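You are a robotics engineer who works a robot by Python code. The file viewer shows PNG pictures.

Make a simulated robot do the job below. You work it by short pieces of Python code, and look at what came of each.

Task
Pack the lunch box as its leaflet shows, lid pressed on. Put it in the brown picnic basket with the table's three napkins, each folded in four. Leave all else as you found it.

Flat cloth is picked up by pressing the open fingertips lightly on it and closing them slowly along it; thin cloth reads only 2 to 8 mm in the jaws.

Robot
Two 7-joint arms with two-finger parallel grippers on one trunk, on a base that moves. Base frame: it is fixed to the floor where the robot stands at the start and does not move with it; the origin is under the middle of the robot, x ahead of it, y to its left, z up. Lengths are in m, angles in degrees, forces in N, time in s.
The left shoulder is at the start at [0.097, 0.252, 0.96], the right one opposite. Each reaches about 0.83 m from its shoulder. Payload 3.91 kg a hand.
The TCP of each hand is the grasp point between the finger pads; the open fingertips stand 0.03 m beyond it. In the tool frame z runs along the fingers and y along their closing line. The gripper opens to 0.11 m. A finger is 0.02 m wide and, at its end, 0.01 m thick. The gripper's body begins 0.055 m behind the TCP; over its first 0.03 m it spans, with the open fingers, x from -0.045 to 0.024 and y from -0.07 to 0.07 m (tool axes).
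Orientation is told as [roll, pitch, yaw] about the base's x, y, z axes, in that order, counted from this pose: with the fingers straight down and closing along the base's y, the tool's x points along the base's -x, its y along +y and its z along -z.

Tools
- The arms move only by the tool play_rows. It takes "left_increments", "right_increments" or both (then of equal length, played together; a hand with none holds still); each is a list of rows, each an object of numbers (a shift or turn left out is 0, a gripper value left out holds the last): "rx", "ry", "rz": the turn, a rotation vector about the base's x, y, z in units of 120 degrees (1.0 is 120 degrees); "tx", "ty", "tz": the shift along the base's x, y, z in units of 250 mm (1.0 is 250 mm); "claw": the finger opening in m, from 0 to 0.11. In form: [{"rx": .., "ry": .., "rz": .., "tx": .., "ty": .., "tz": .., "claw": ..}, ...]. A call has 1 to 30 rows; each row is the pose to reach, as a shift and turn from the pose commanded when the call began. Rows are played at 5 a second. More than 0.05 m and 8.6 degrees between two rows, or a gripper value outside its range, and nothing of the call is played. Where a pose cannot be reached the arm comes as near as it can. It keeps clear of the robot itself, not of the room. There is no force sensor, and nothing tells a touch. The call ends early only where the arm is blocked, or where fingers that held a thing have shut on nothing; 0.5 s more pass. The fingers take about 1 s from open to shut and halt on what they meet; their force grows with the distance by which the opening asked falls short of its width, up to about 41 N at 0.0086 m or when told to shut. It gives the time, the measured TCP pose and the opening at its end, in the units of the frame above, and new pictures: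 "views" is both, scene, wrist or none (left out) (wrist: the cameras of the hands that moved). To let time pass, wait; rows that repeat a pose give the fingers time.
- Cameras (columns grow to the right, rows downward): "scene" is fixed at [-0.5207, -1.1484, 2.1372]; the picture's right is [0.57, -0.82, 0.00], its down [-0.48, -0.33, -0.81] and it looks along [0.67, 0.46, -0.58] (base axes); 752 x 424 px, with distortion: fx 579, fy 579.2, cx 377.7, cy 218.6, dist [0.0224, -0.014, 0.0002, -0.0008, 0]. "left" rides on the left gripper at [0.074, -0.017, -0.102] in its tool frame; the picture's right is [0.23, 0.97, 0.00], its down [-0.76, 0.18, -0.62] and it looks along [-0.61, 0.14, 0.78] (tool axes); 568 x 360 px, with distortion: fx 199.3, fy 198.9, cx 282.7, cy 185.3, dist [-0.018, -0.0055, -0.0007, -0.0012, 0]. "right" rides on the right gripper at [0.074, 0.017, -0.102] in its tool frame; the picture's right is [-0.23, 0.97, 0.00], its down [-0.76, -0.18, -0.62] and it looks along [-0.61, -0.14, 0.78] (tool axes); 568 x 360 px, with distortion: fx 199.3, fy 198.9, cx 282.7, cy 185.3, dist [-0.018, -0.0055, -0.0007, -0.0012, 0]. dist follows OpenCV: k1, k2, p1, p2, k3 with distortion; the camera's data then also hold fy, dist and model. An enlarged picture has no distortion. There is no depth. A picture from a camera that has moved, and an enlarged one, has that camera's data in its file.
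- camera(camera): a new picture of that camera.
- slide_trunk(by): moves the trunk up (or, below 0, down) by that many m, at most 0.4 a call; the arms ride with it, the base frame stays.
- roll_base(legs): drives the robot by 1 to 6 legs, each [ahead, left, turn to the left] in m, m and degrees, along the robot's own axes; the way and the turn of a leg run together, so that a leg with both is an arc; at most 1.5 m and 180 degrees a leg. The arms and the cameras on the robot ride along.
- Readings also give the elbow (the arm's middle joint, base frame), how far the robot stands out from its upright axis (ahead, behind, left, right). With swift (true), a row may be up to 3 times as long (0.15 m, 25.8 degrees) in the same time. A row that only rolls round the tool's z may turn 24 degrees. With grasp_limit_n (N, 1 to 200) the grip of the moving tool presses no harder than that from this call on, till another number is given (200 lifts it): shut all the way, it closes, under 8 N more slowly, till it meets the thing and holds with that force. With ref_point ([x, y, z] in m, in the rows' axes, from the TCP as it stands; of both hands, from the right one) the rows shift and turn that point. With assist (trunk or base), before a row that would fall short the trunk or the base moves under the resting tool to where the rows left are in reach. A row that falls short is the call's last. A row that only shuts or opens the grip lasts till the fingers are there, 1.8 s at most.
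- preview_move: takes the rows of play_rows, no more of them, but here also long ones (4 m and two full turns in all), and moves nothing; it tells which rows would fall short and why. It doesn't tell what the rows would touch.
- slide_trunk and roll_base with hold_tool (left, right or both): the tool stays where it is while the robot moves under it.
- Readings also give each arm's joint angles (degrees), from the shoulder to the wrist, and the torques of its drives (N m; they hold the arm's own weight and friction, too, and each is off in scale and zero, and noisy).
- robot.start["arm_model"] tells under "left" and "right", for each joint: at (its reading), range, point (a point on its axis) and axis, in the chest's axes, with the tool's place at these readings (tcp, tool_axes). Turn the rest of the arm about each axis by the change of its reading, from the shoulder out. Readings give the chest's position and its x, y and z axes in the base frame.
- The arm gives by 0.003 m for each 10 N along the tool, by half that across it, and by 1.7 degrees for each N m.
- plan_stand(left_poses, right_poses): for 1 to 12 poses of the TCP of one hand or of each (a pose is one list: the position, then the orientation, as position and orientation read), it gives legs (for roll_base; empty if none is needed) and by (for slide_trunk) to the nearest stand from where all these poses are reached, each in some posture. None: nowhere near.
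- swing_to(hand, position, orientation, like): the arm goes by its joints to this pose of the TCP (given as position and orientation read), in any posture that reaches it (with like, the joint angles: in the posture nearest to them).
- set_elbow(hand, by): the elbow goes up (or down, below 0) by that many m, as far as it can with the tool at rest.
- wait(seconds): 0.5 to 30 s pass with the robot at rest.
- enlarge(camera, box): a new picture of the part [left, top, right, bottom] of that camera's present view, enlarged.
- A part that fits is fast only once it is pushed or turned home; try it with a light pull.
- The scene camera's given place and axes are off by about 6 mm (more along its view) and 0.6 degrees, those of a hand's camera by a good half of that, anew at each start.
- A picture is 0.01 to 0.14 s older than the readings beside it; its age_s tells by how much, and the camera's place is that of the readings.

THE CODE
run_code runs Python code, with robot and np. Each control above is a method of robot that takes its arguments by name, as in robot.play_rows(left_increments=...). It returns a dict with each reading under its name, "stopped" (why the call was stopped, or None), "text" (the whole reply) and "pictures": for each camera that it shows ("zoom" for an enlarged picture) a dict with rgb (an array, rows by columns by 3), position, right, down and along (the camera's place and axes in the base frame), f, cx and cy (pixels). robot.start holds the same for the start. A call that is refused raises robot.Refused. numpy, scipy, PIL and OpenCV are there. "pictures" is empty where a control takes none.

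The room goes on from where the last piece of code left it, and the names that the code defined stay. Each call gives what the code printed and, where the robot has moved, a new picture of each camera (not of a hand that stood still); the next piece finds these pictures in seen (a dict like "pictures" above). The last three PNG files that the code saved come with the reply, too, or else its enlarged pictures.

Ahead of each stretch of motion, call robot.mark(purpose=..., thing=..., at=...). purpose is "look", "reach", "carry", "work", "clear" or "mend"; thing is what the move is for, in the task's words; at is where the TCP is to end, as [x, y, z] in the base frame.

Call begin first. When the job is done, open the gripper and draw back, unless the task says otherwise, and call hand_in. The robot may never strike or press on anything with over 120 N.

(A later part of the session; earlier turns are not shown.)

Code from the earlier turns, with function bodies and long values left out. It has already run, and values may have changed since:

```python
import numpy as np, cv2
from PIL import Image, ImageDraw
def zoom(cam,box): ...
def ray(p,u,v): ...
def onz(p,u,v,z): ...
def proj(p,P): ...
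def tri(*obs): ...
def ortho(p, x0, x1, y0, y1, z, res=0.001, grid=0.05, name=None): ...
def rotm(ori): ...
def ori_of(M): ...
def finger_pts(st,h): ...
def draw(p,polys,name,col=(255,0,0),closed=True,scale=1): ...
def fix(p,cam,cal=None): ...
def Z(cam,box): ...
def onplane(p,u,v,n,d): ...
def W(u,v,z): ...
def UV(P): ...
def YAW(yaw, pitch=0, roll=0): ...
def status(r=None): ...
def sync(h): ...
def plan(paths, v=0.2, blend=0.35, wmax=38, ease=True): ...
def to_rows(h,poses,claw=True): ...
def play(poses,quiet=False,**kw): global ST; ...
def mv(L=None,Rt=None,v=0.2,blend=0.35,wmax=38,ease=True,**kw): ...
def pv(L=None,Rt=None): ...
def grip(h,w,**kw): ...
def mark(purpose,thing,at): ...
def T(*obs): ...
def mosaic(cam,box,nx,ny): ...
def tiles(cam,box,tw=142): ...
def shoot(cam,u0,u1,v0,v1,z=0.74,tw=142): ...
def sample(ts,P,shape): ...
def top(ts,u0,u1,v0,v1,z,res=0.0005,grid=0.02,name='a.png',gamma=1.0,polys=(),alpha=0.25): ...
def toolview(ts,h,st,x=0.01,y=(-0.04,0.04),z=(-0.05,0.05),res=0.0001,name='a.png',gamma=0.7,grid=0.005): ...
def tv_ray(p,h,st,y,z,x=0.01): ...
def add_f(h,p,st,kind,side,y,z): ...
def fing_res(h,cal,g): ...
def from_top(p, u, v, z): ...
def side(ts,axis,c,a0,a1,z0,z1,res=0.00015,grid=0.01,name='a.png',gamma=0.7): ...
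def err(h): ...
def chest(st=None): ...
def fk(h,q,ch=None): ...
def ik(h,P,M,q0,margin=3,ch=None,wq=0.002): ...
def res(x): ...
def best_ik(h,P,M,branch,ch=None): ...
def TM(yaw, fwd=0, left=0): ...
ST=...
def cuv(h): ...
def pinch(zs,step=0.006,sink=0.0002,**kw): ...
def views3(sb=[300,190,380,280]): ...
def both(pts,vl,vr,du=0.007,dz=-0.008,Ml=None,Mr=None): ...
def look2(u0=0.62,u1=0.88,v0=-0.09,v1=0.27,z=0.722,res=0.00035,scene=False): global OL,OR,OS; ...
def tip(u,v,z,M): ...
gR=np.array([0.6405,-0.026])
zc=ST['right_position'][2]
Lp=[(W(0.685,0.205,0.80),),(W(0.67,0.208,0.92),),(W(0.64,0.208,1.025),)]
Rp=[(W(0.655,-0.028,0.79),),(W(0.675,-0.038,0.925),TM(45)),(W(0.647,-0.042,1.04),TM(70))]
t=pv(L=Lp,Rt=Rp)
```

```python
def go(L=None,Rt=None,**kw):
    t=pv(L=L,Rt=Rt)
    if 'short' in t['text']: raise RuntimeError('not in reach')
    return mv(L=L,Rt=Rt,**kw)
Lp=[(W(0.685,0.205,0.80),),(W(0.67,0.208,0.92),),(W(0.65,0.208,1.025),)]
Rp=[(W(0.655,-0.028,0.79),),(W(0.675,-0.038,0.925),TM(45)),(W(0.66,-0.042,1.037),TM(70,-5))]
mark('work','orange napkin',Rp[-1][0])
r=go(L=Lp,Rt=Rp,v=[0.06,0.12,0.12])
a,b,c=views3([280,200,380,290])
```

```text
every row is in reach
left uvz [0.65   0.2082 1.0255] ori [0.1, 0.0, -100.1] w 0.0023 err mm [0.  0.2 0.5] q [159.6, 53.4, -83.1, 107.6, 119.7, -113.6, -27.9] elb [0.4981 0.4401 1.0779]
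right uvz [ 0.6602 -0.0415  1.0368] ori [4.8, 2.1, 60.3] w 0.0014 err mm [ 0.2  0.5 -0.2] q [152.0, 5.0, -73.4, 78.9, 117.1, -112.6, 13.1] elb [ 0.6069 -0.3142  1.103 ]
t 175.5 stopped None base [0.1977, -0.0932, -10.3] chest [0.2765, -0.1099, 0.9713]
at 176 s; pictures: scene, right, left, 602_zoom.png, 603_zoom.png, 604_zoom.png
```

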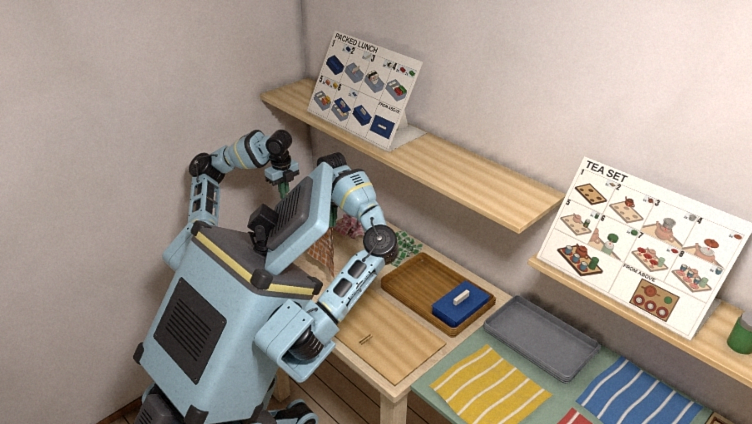

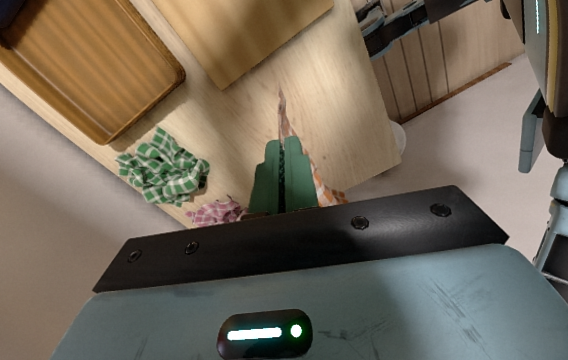

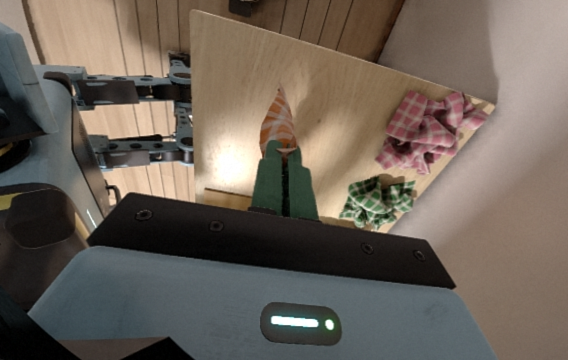

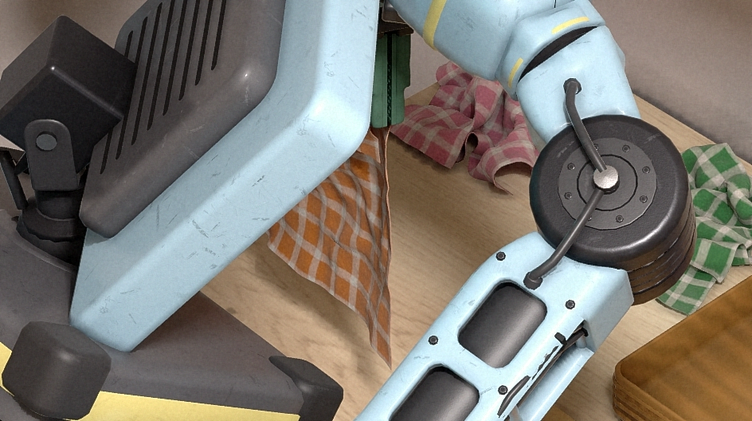

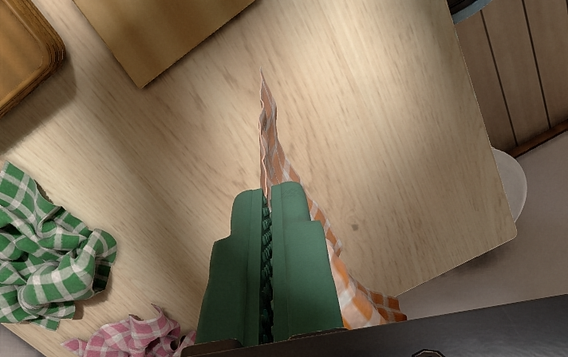

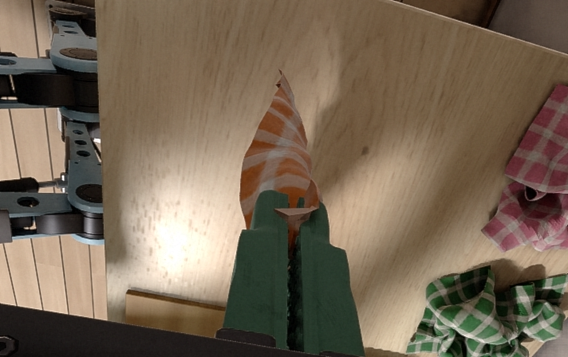

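```python
print(T((c,391,371),(b,262,70)))
Lp=[(W(0.665,0.208,0.99),),(W(0.825,0.208,0.84),)]
Rp=[(W(0.673,-0.044,1.0),),(W(0.831,-0.044,0.85),TM(70))]
r=go(L=Lp,Rt=Rp,v=[0.08,0.1])
look2(scene=True)
```

```text
(array([ 0.6406, -0.0471,  0.7834]), array([1., 1.]))
every row is in reach
left uvz [0.8246 0.2081 0.8404] ori [0.2, -0.2, -100.1] w 0.0023 err mm [-0.4  0.1  0.4] q [138.4, 41.6, -94.2, 82.6, 97.5, -93.5, -48.8] elb [0.5743 0.3887 1.0063]
right uvz [ 0.8308 -0.044   0.85  ] ori [0.1, 0.3, 60.1] w 0.0014 err mm [-0.2 -0.   0. ] q [137.2, -1.1, -91.1, 54.4, 98.3, -94.7, -14.7] elb [ 0.6341 -0.278   1.012 ]
t 179.7 stopped None base [0.1977, -0.0932, -10.3] chest [0.2761, -0.1098, 0.9718]
cams [0.809  0.2817 0.9427] [ 0.7948 -0.1051  0.9495]
at 180 s; pictures: scene, right, left, a.png, b.png, c.png
```

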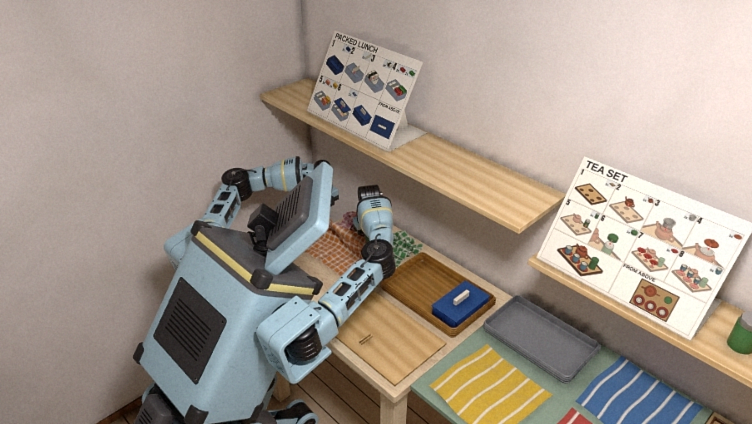

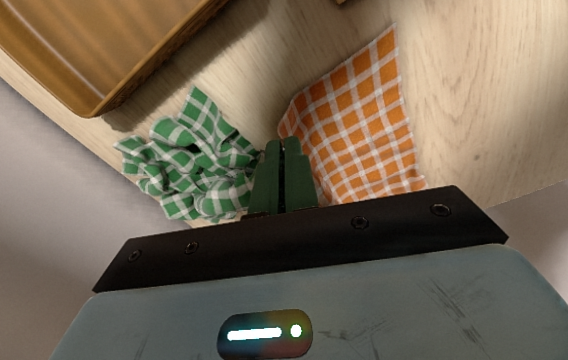

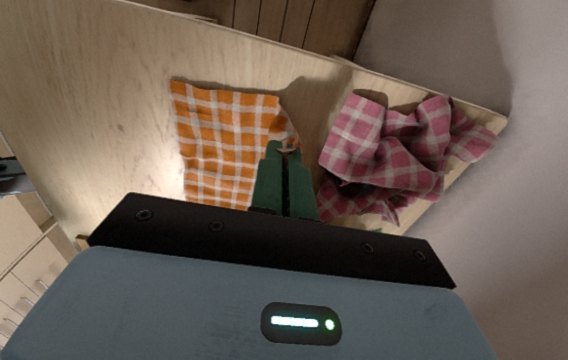

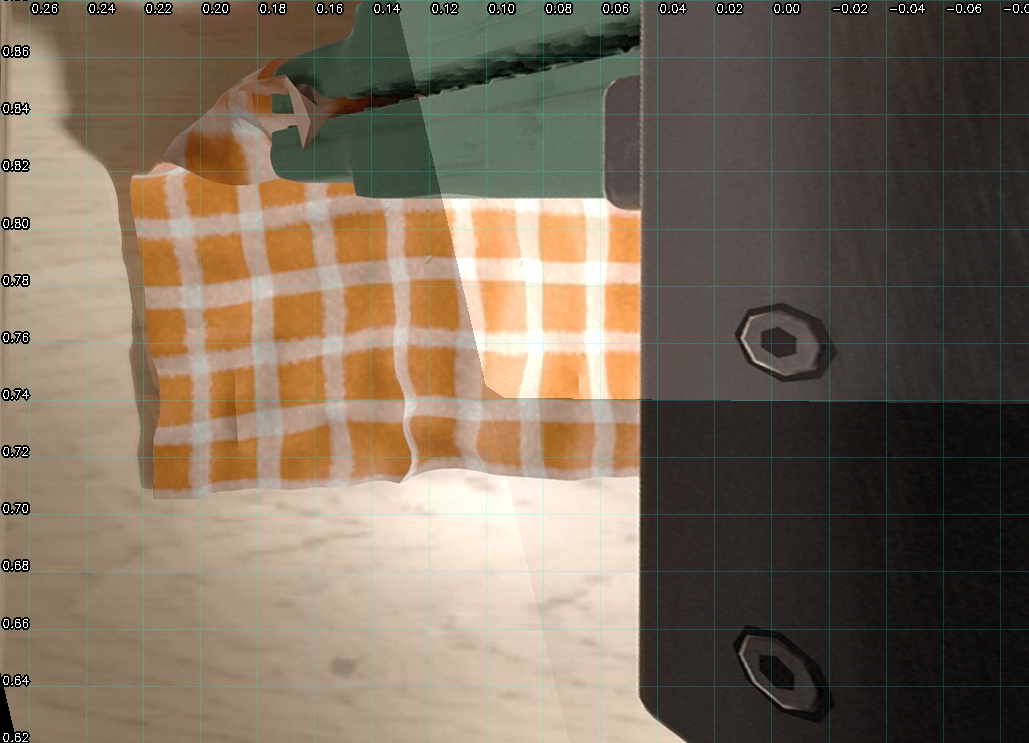

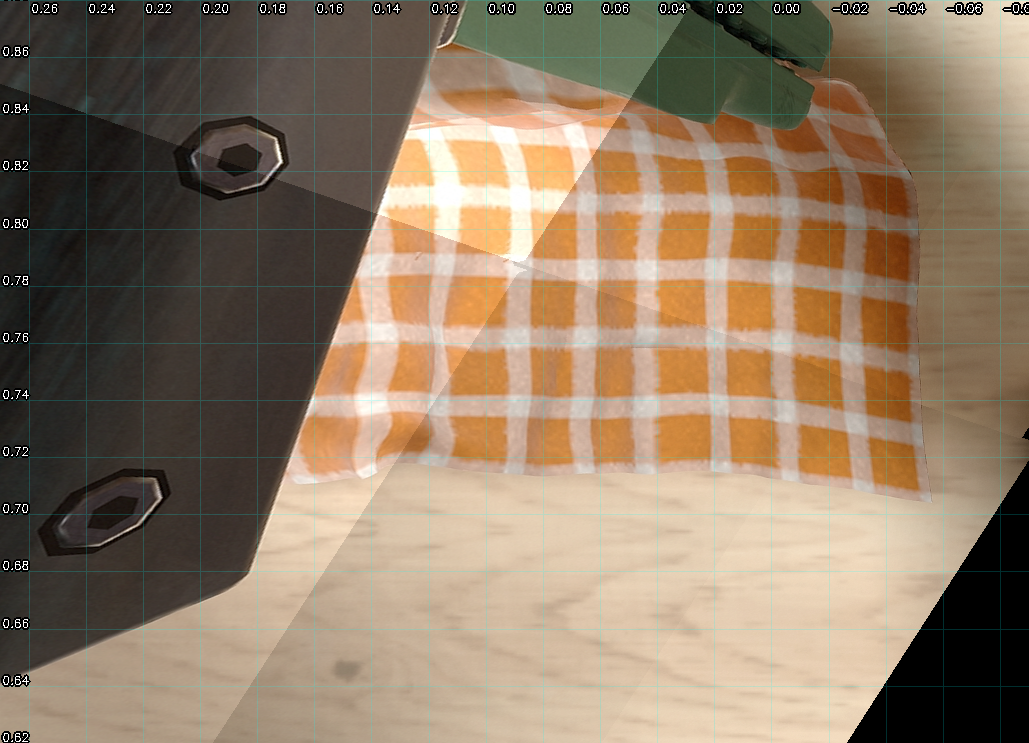

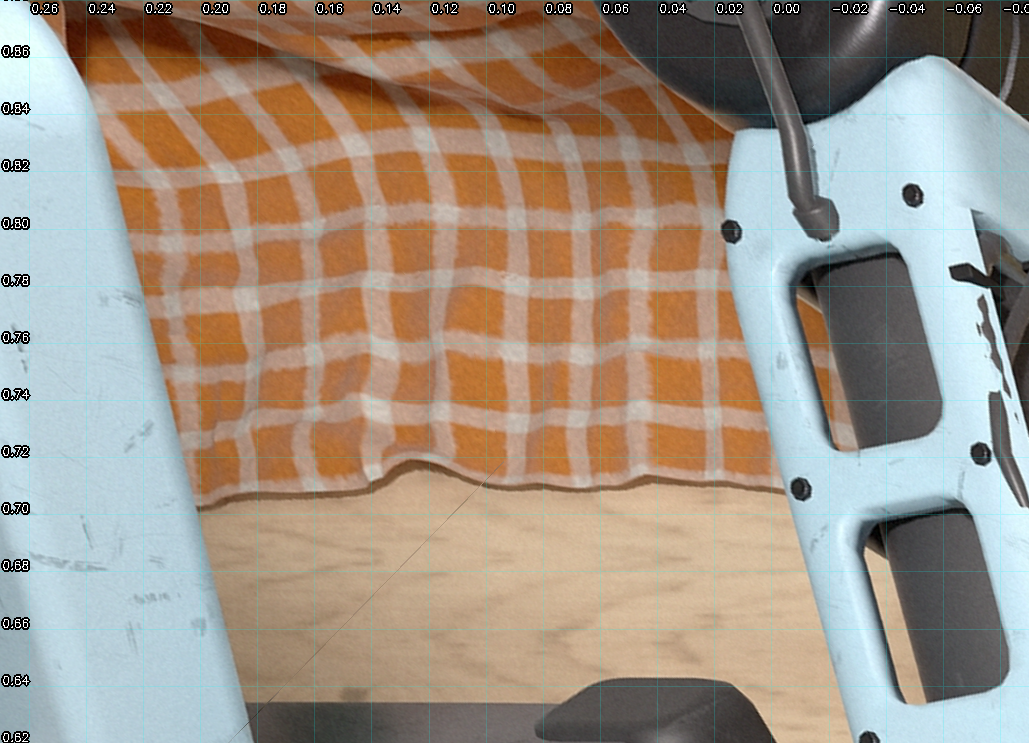

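```python
Lp=[tip(0.785,0.207,0.80,TM(-90)),tip(0.725,0.207,0.768,TM(-90,5)),tip(0.708,0.207,0.748,TM(-90,10))]
Rp=[tip(0.79,-0.051,0.806,TM(70)),tip(0.725,-0.052,0.772,TM(70,5)),tip(0.704,-0.052,0.750,TM(70,10))]
mark('work','orange napkin',W(0.706,-0.052,0.76))
r=go(L=Lp,Rt=Rp,v=0.08)
look2(scene=True)
```

```text
every row is in reach
left uvz [0.7026 0.2073 0.7773] ori [9.8, -0.2, -100.1] w 0.0023 err mm [-0.2  0.3 -0.2] q [132.9, 60.3, -95.9, 122.1, 82.7, -82.7, -27.3] elb [0.4998 0.4649 0.9781]
right uvz [ 0.6994 -0.0523  0.7788] ori [-9.2, -2.9, 60.5] w 0.0014 err mm [ 0.6 -0.3 -0.7] q [134.1, 12.3, -96.4, 102.6, 85.4, -84.0, 20.0] elb [ 0.6336 -0.3563  0.997 ]
t 182.5 stopped None base [0.1977, -0.0932, -10.3] chest [0.2753, -0.1097, 0.9759]
cams [0.6697 0.2804 0.8762] [ 0.6472 -0.1135  0.8713]
at 183 s; pictures: scene, right, left, a.png, b.png, c.png
```

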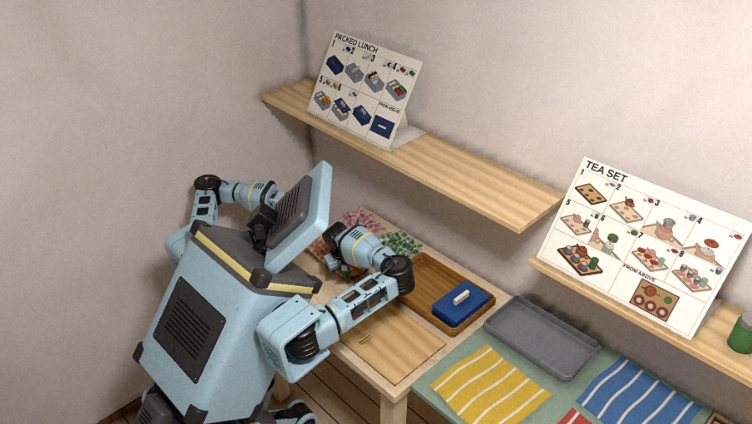

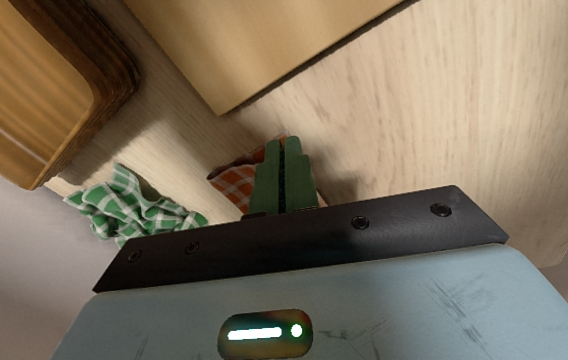

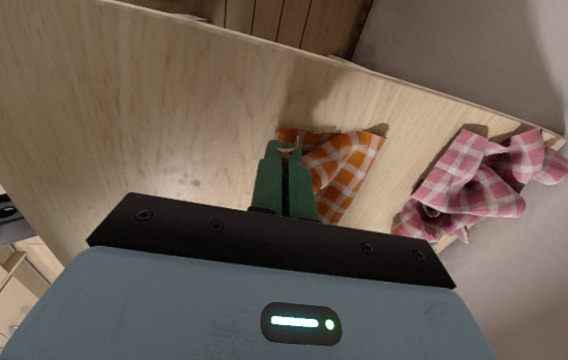

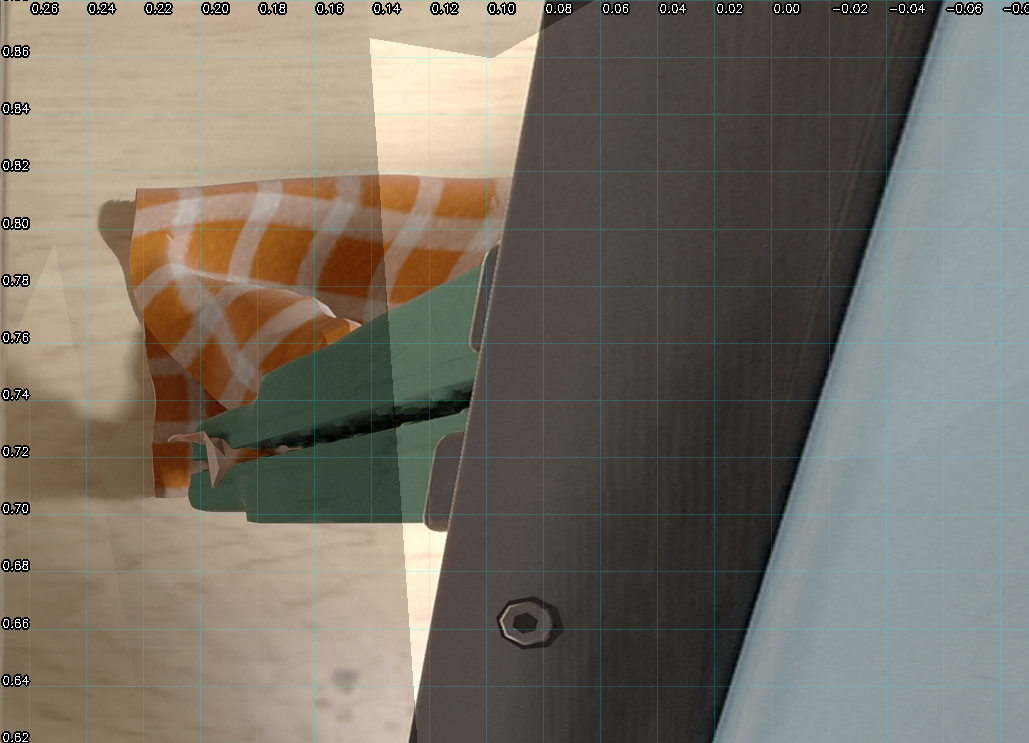

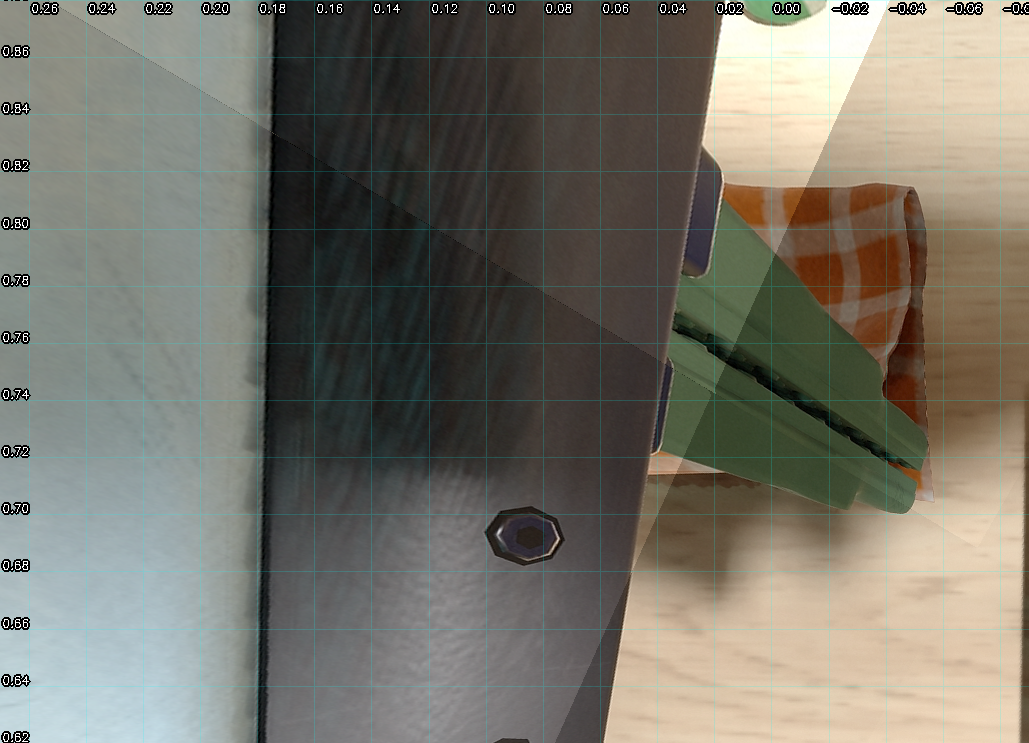

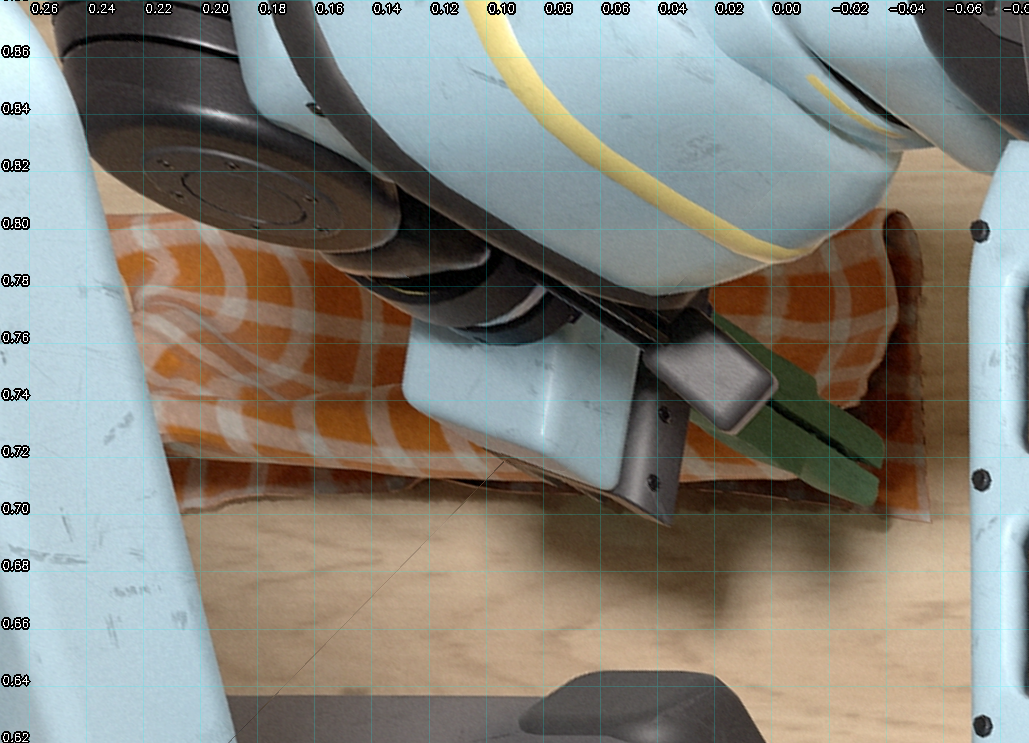

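```python
Lp=[tip(0.704,0.208,0.731,TM(-90,10))]; Rp=[tip(0.702,-0.053,0.730,TM(70,10))]
r=mv(L=Lp,Rt=Rp,v=0.04,quiet=True); print(err('left'),err('right'))
mark('clear','orange napkin',W(0.72,-0.06,0.82))
r=grip(['left','right'],0.02,quiet=True)
r=go(L=[(W(0.695,0.21,0.785),),(W(0.70,0.20,0.83),TM(-70))],Rt=[(W(0.694,-0.054,0.785),),(W(0.76,-0.05,0.83),TM(90))],v=[0.06,0.12])
look2(scene=True)
```

```text
[ 0.2204 -0.0589 -0.4442] [ 0.2492 -0.2696 -0.9442]
every row is in reach
left uvz [0.6998 0.1996 0.8298] ori [0.1, 0.0, -80.0] w 0.0203 err mm [-0.2 -0.4 -0.2] q [137.9, 55.7, -92.9, 114.8, 97.5, -92.7, -10.5] elb [0.518  0.4488 1.002 ]
right uvz [ 0.7599 -0.0501  0.829 ] ori [0.1, 0.0, 80.3] w 0.0194 err mm [-0.1 -0.1 -1. ] q [135.3, 8.1, -91.3, 80.0, 97.6, -91.1, -18.9] elb [ 0.6343 -0.3319  1.009 ]
t 186.6 stopped None base [0.1977, -0.0932, -10.3] chest [0.2749, -0.1095, 0.9775]
cams [0.6594 0.2623 0.9329] [ 0.7471 -0.1212  0.9286]
at 187 s; pictures: scene, right, left, a.png, b.png, c.png
```

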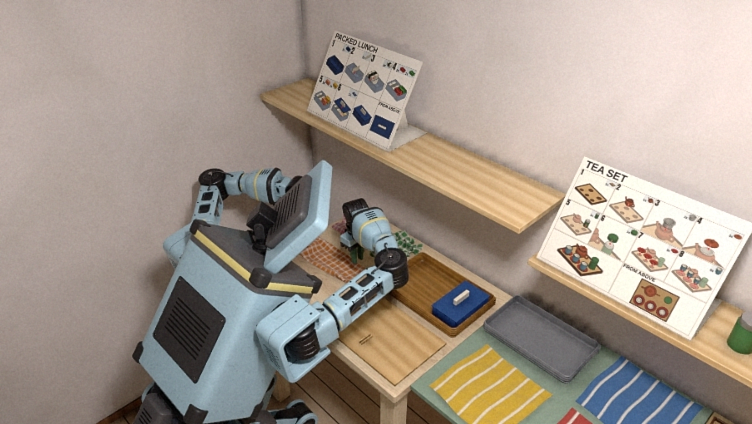

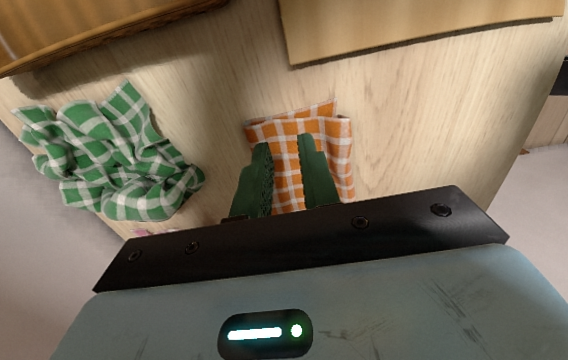

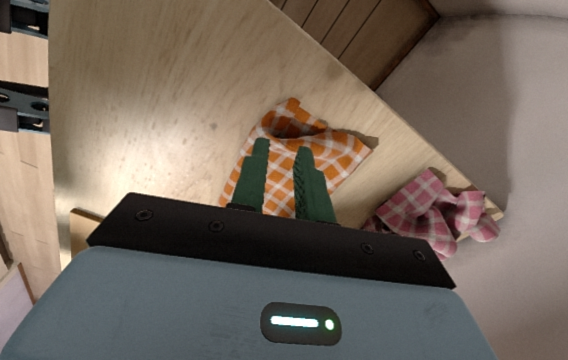

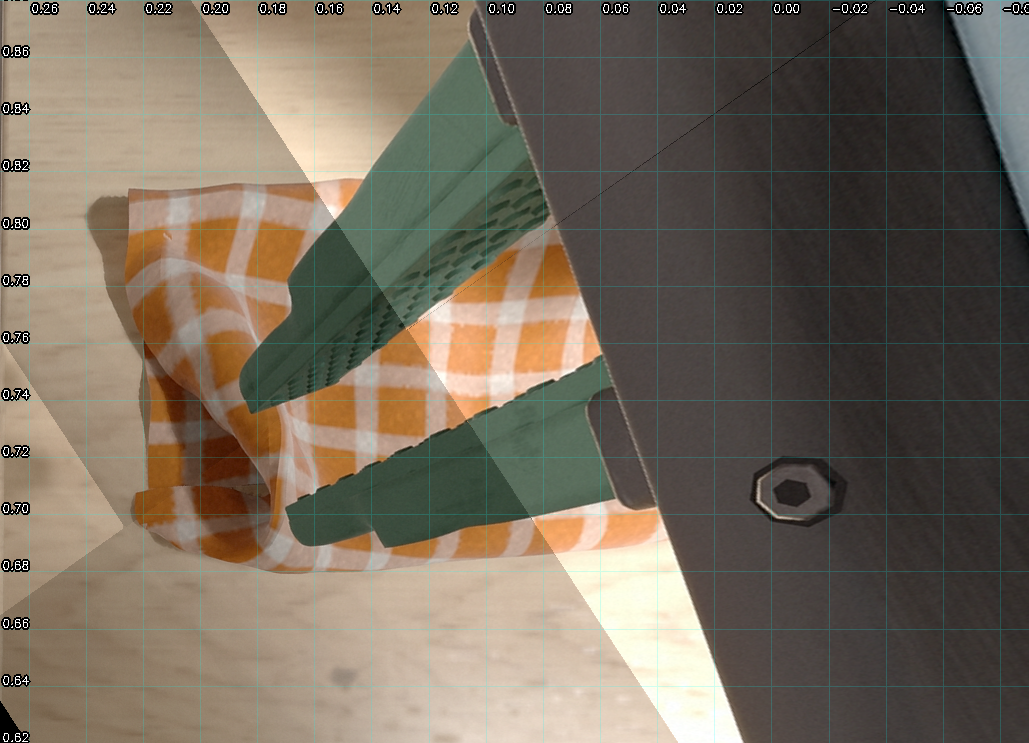

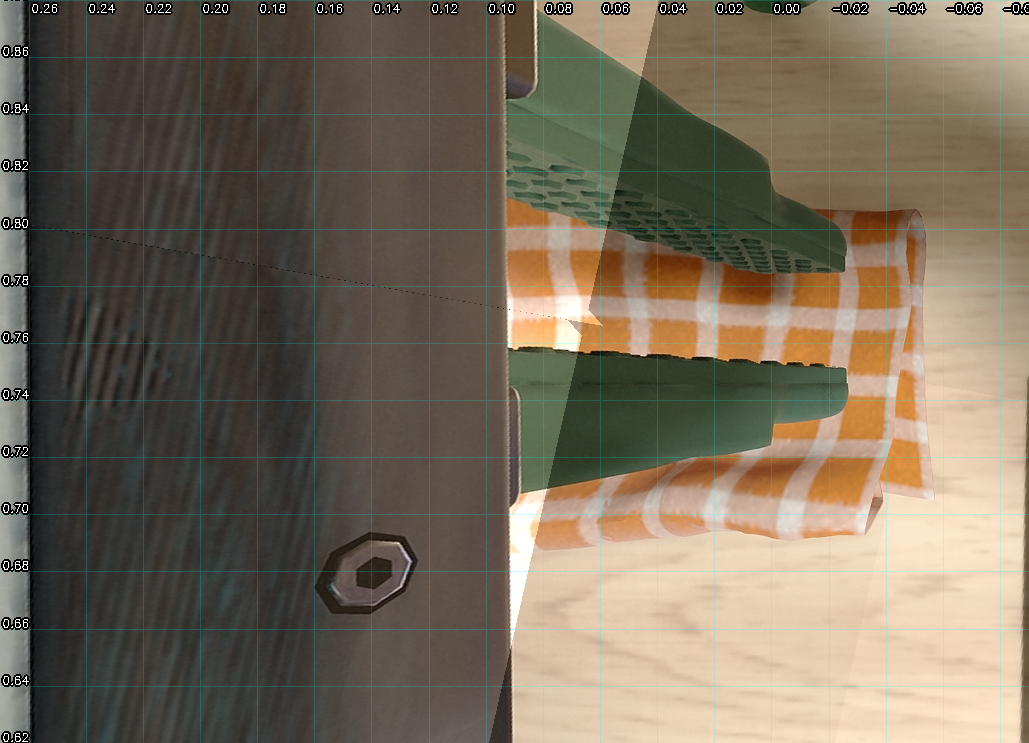

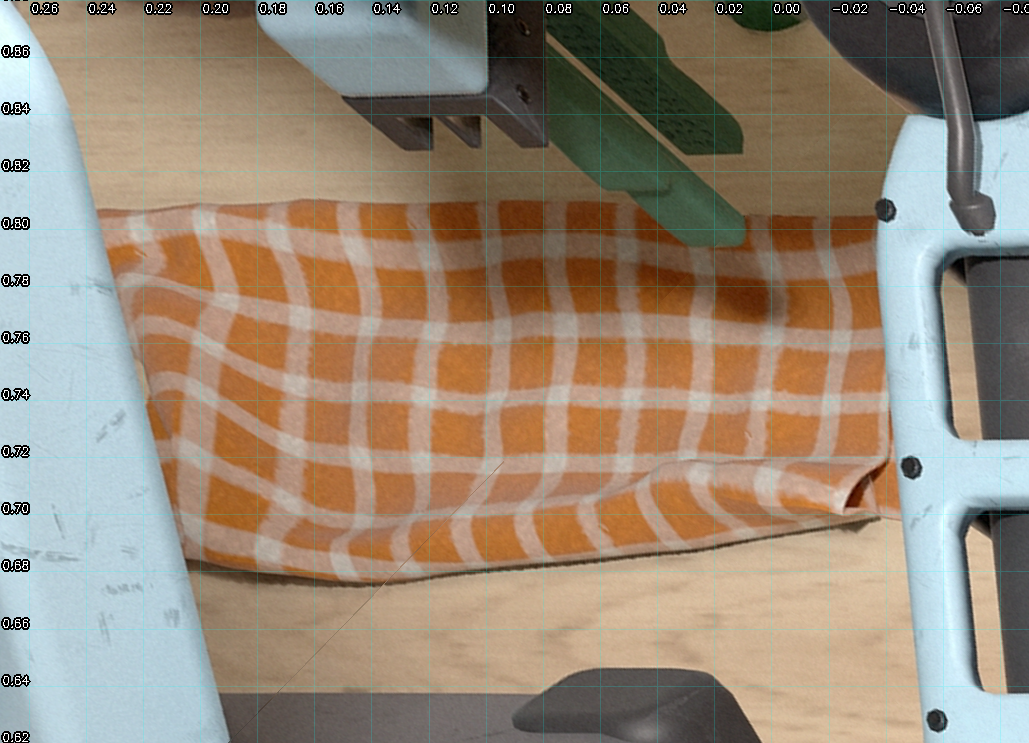

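```python
def big(cam,box,name,g=0.75,s=2):
    p=Z(cam,box); im=(255*(p['rgb']/255.)**g).astype(np.uint8); Image.fromarray(cv2.resize(im,None,fx=s,fy=s,interpolation=cv2.INTER_CUBIC)).save(name); return p
a=big('left',[245,90,385,180],'a.png'); b=big('right',[238,92,362,170],'b.png'); c=big('scene',[298,235,368,287],'c.png',s=1.5)
```

```text
at 187 s; pictures: a.png, b.png, c.png
```

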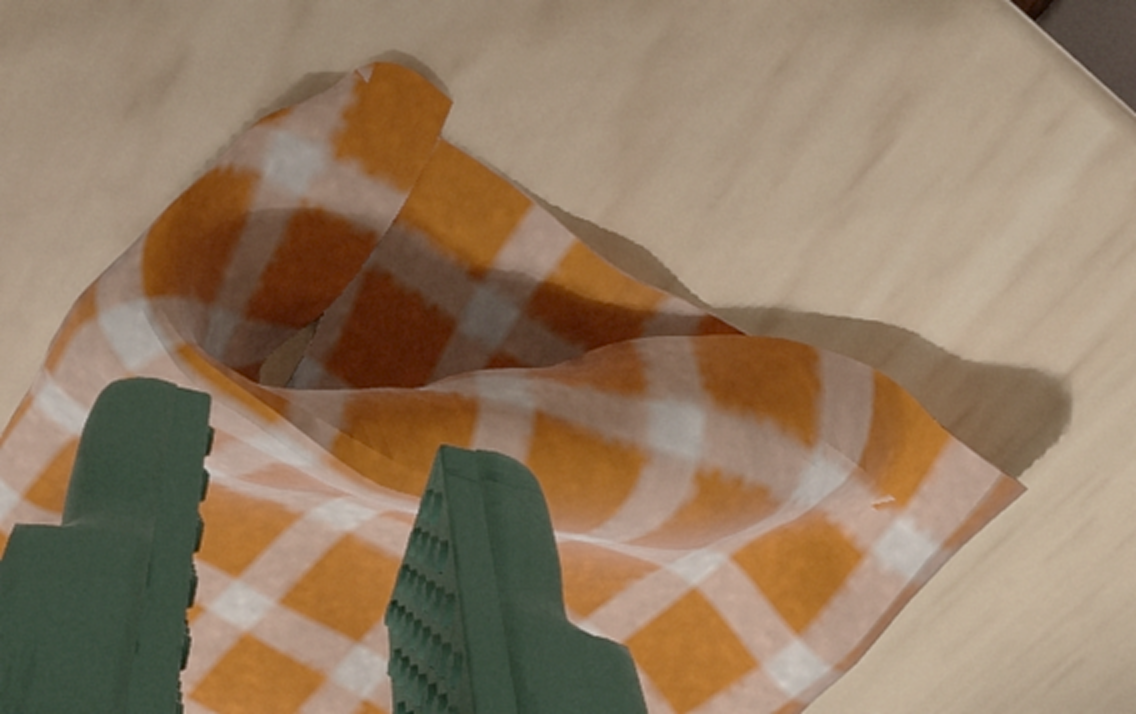

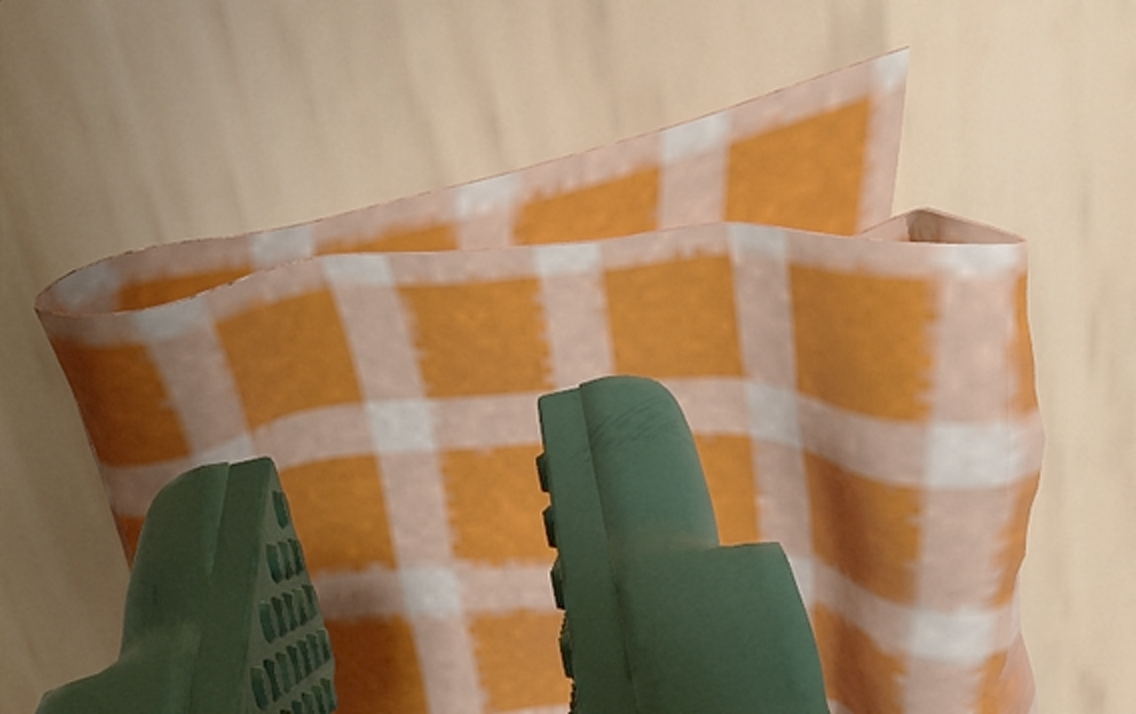

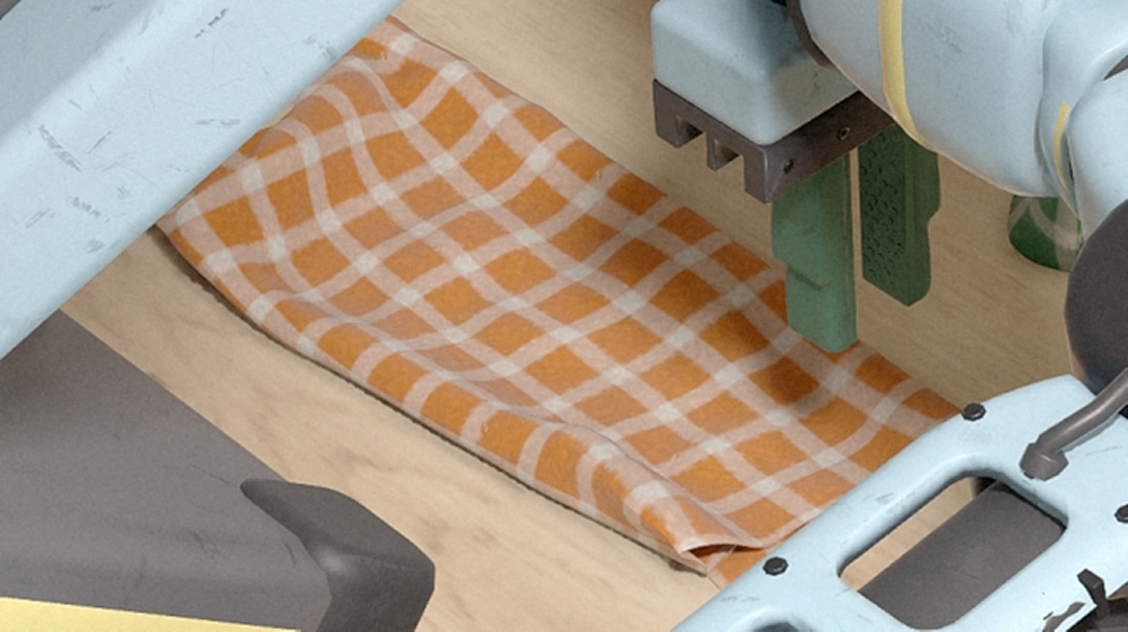

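```python
def hp(u,v,s): return ((u+.5)/s-.5,(v+.5)/s-.5)
print('ridge end',T((b,*hp(1027,243,2)),(c,*hp(680,551,1.5))))
print('corner',T((b,*hp(925,208,2)),(c,*hp(705,572,1.5))))
for z in (0.722,0.73,0.74): print(z,UV(onz(b,*hp(1027,243,2),z)),UV(onz(b,*hp(925,208,2),z)),UV(onz(b,*hp(908,48,2),z)),'| L',UV(onz(a,*hp(452,100,2),z)),UV(onz(a,*hp(375,65,2),z)),UV(onz(a,*hp(442,138,2),z)))
d=big('right',[325,95,360,130],'b.png'); e=big('left',[262,90,312,135],'a.png')
```

```text
ridge end (array([ 0.6947, -0.0347,  0.7345]), array([2.8, 2.8]))
corner (array([ 0.7028, -0.0362,  0.7223]), array([2.8, 2.8]))
0.722 [ 0.6927 -0.0322  0.722 ] [ 0.7041 -0.0389  0.722 ] [ 0.7051 -0.0567  0.722 ] | L [0.7075 0.2228 0.722 ] [0.6967 0.2208 0.722 ] [0.7092 0.2182 0.722 ]
0.73 [ 0.6948 -0.0356  0.73  ] [ 0.7057 -0.0421  0.73  ] [ 0.7067 -0.0592  0.73  ] | L [0.7057 0.2243 0.73  ] [0.6953 0.2224 0.73  ] [0.7073 0.2199 0.73  ]
0.74 [ 0.6975 -0.04    0.74  ] [ 0.7078 -0.046   0.74  ] [ 0.7088 -0.0624  0.74  ] | L [0.7034 0.2262 0.74  ] [0.6935 0.2244 0.74  ] [0.705 0.222 0.74 ]
at 187 s; pictures: b.png, a.png
```

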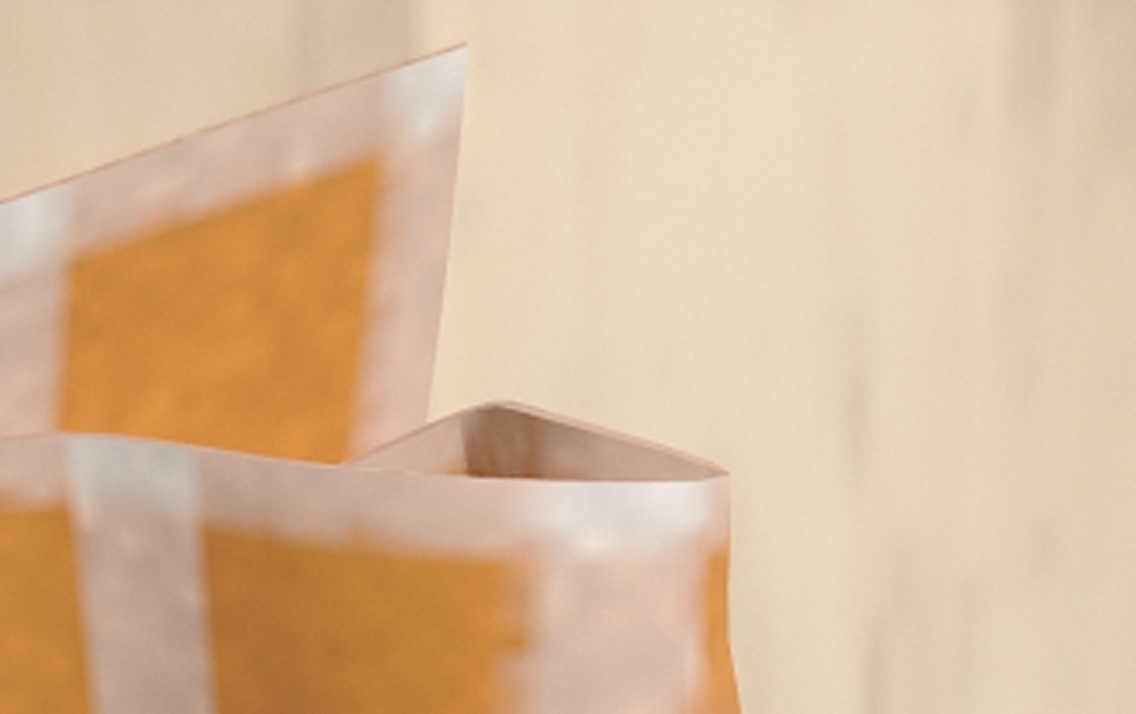

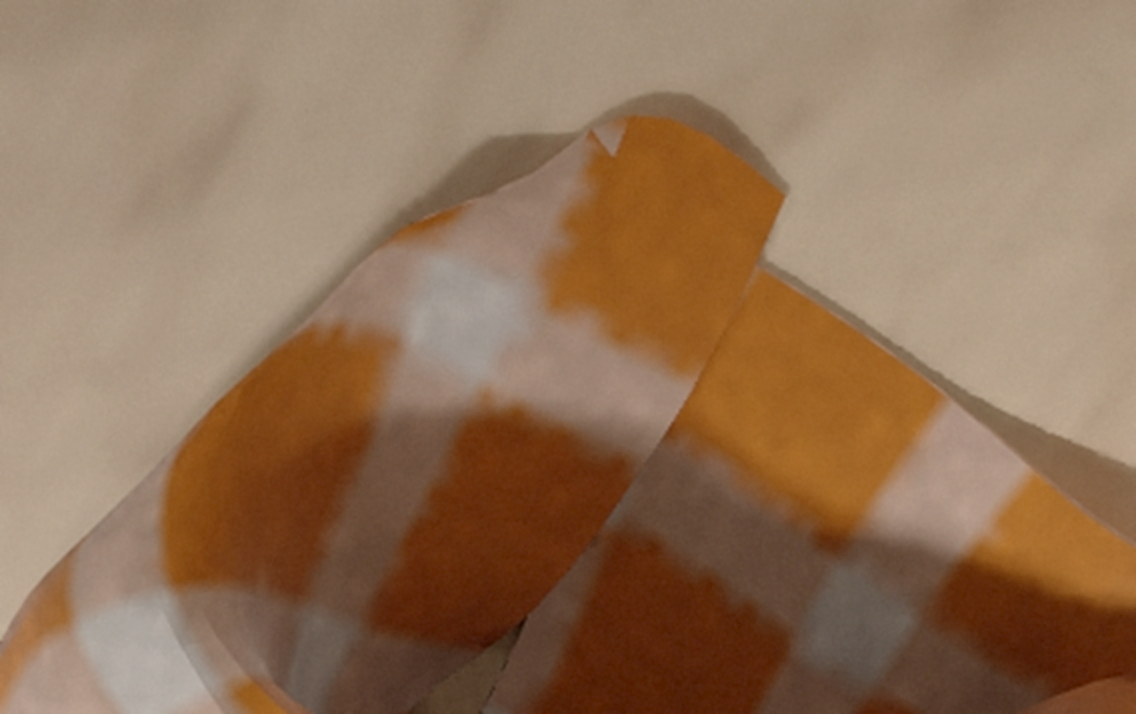

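```python
mark('mend','orange napkin',W(0.706,0.214,0.75))
Lp=[(W(0.718,0.245,0.785),TM(-50)),(W(0.718,0.24,0.760),TM(-45)),(W(0.716,0.15,0.760),),(W(0.712,0.17,0.79),),(W(0.706,0.214,0.79),)]
Rp=[(W(0.73,-0.055,0.81),TM(70)),(W(0.72,-0.056,0.80),TM(60)),(W(0.706,-0.056,0.79),TM(45)),(None,),(None,)]
r=go(L=Lp,Rt=Rp,v=[0.1,0.07,0.08,0.08,0.1],blend=0.25)
look2()
```

```text
every row is in reach
left uvz [0.7063 0.2143 0.79  ] ori [-0.1, 0.0, -55.3] w 0.0203 err mm [0.3 0.3 0. ] q [133.8, 57.5, -94.6, 113.9, 93.3, -89.2, 11.4] elb [0.5127 0.4551 0.9828]
right uvz [ 0.7063 -0.0554  0.7897] ori [-0.1, 0.4, 35.5] w 0.0194 err mm [ 0.3  0.6 -0.3] q [133.7, 11.9, -94.3, 94.6, 95.7, -86.8, 36.4] elb [ 0.634  -0.3542  0.996 ]
t 190.3 stopped None base [0.1977, -0.0932, -10.3] chest [0.2755, -0.1094, 0.9758]
cams [0.6431 0.2548 0.8931] [ 0.6483 -0.0955  0.8898]
at 190 s; pictures: scene, right, left, a.png, b.png
```

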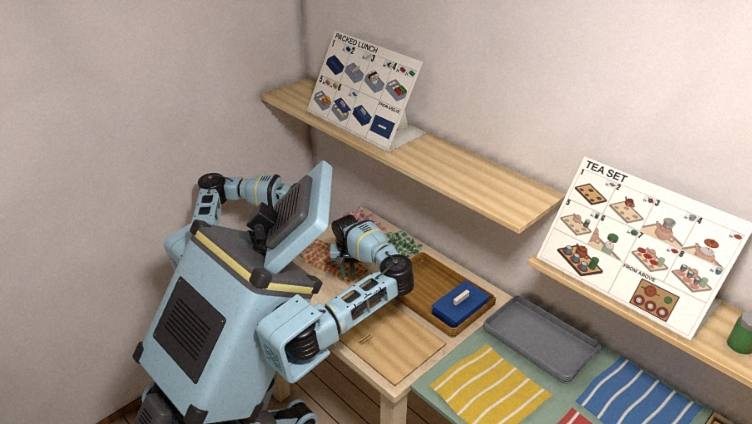

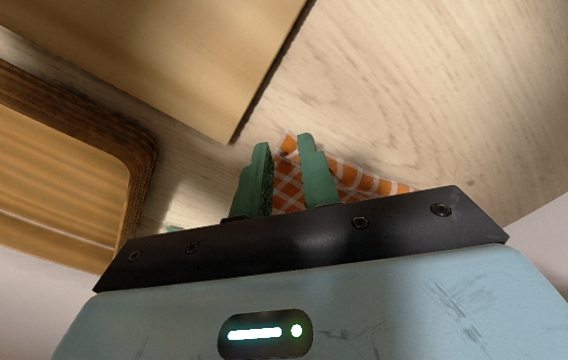

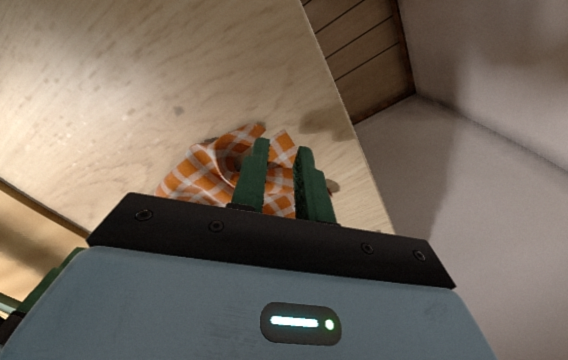

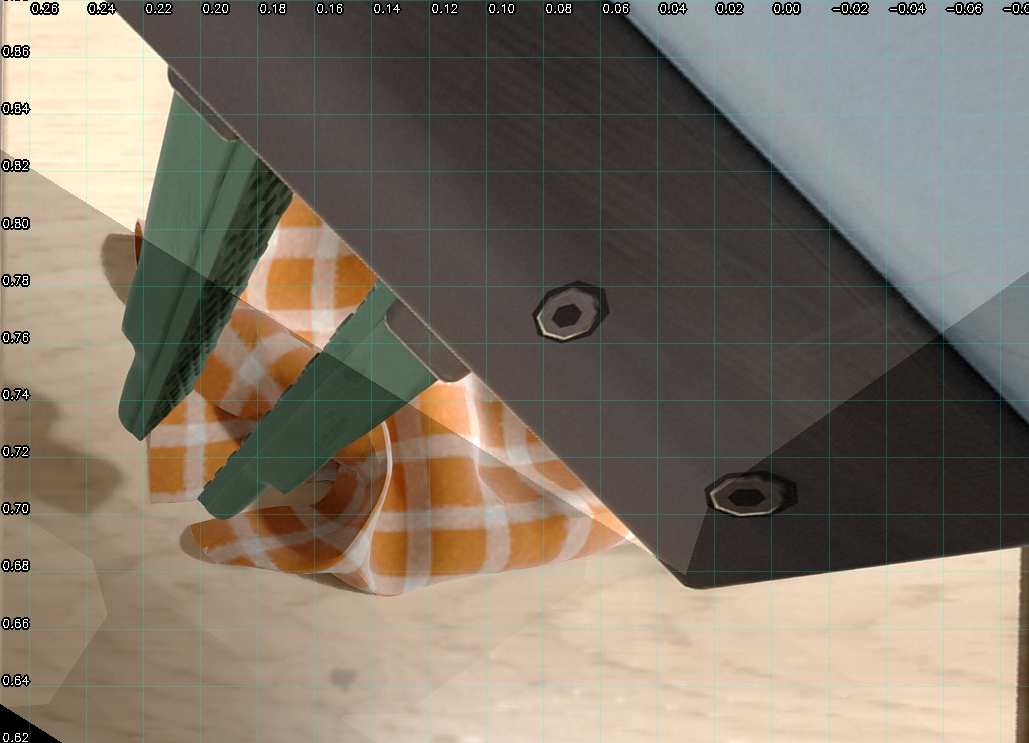

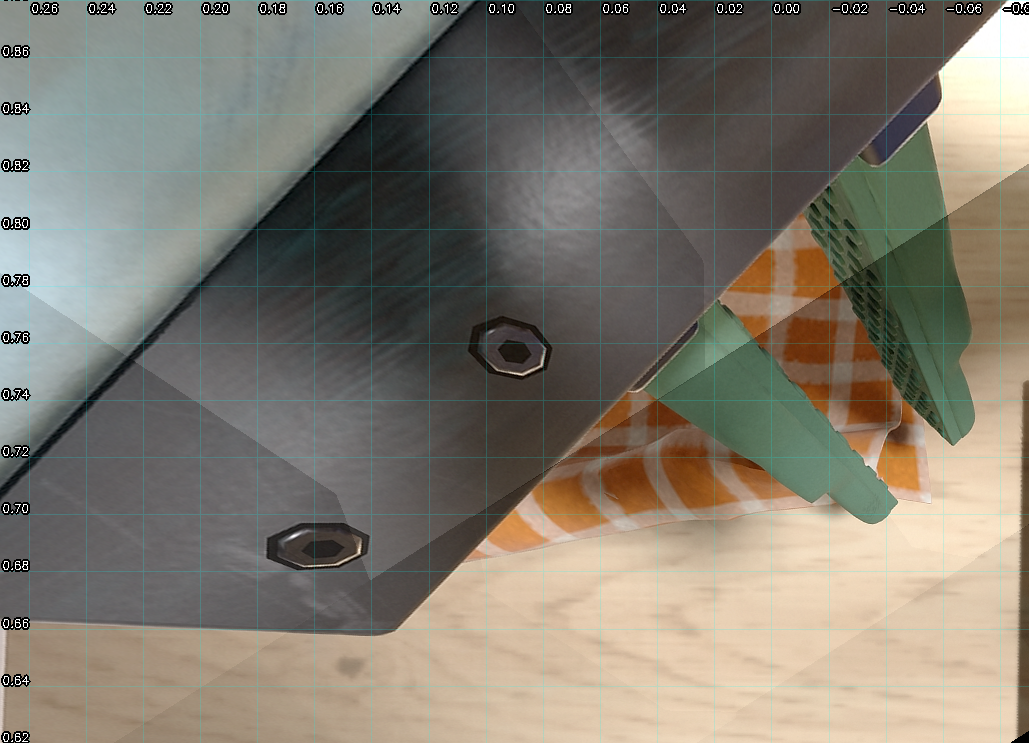

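```python
def down(tg,ztouch=0.7475,zpre=0.772,w=0.02):
    # tg: {hand:(u,v,M)} fingertip targets on the table
    paths={}
    for h,(u,v,M) in tg.items():
        paths[h]=[tip(u,v,zpre-0.03,M)+(w,),tip(u,v,0.728,M),tip(u,v,ztouch-0.03,M)]
    r=go(L=paths.get('left'),Rt=paths.get('right'),v=[0.1,0.05,0.025],blend=0.15,wmax=42,quiet=True)
    print({h:(np.round(err(h),1),round(ST[h+'_position'][2],4),ST[h+'_grip_width']) for h in tg})
def bite(hs,press=0.0016):
    pinch({h:ST[h+'_position'][2]-press for h in hs},step=0.011)
mark('reach','orange napkin',W(0.707,0.216,0.75))
down({'left':(0.7075,0.2165,TM(-90)),'right':(0.707,-0.0545,TM(90))})
a=Z('left',[220,90,350,220]);b=Z('right',[220,90,350,220])
```

```text
every row is in reach
{'left': (array([-0. , -0.2,  5.9]), 0.7534, 0.02), 'right': (array([-0.5,  0.2,  1.4]), 0.7489, 0.0197)}
at 193 s; pictures: scene, right, left, 707_zoom.png, 708_zoom.png
```

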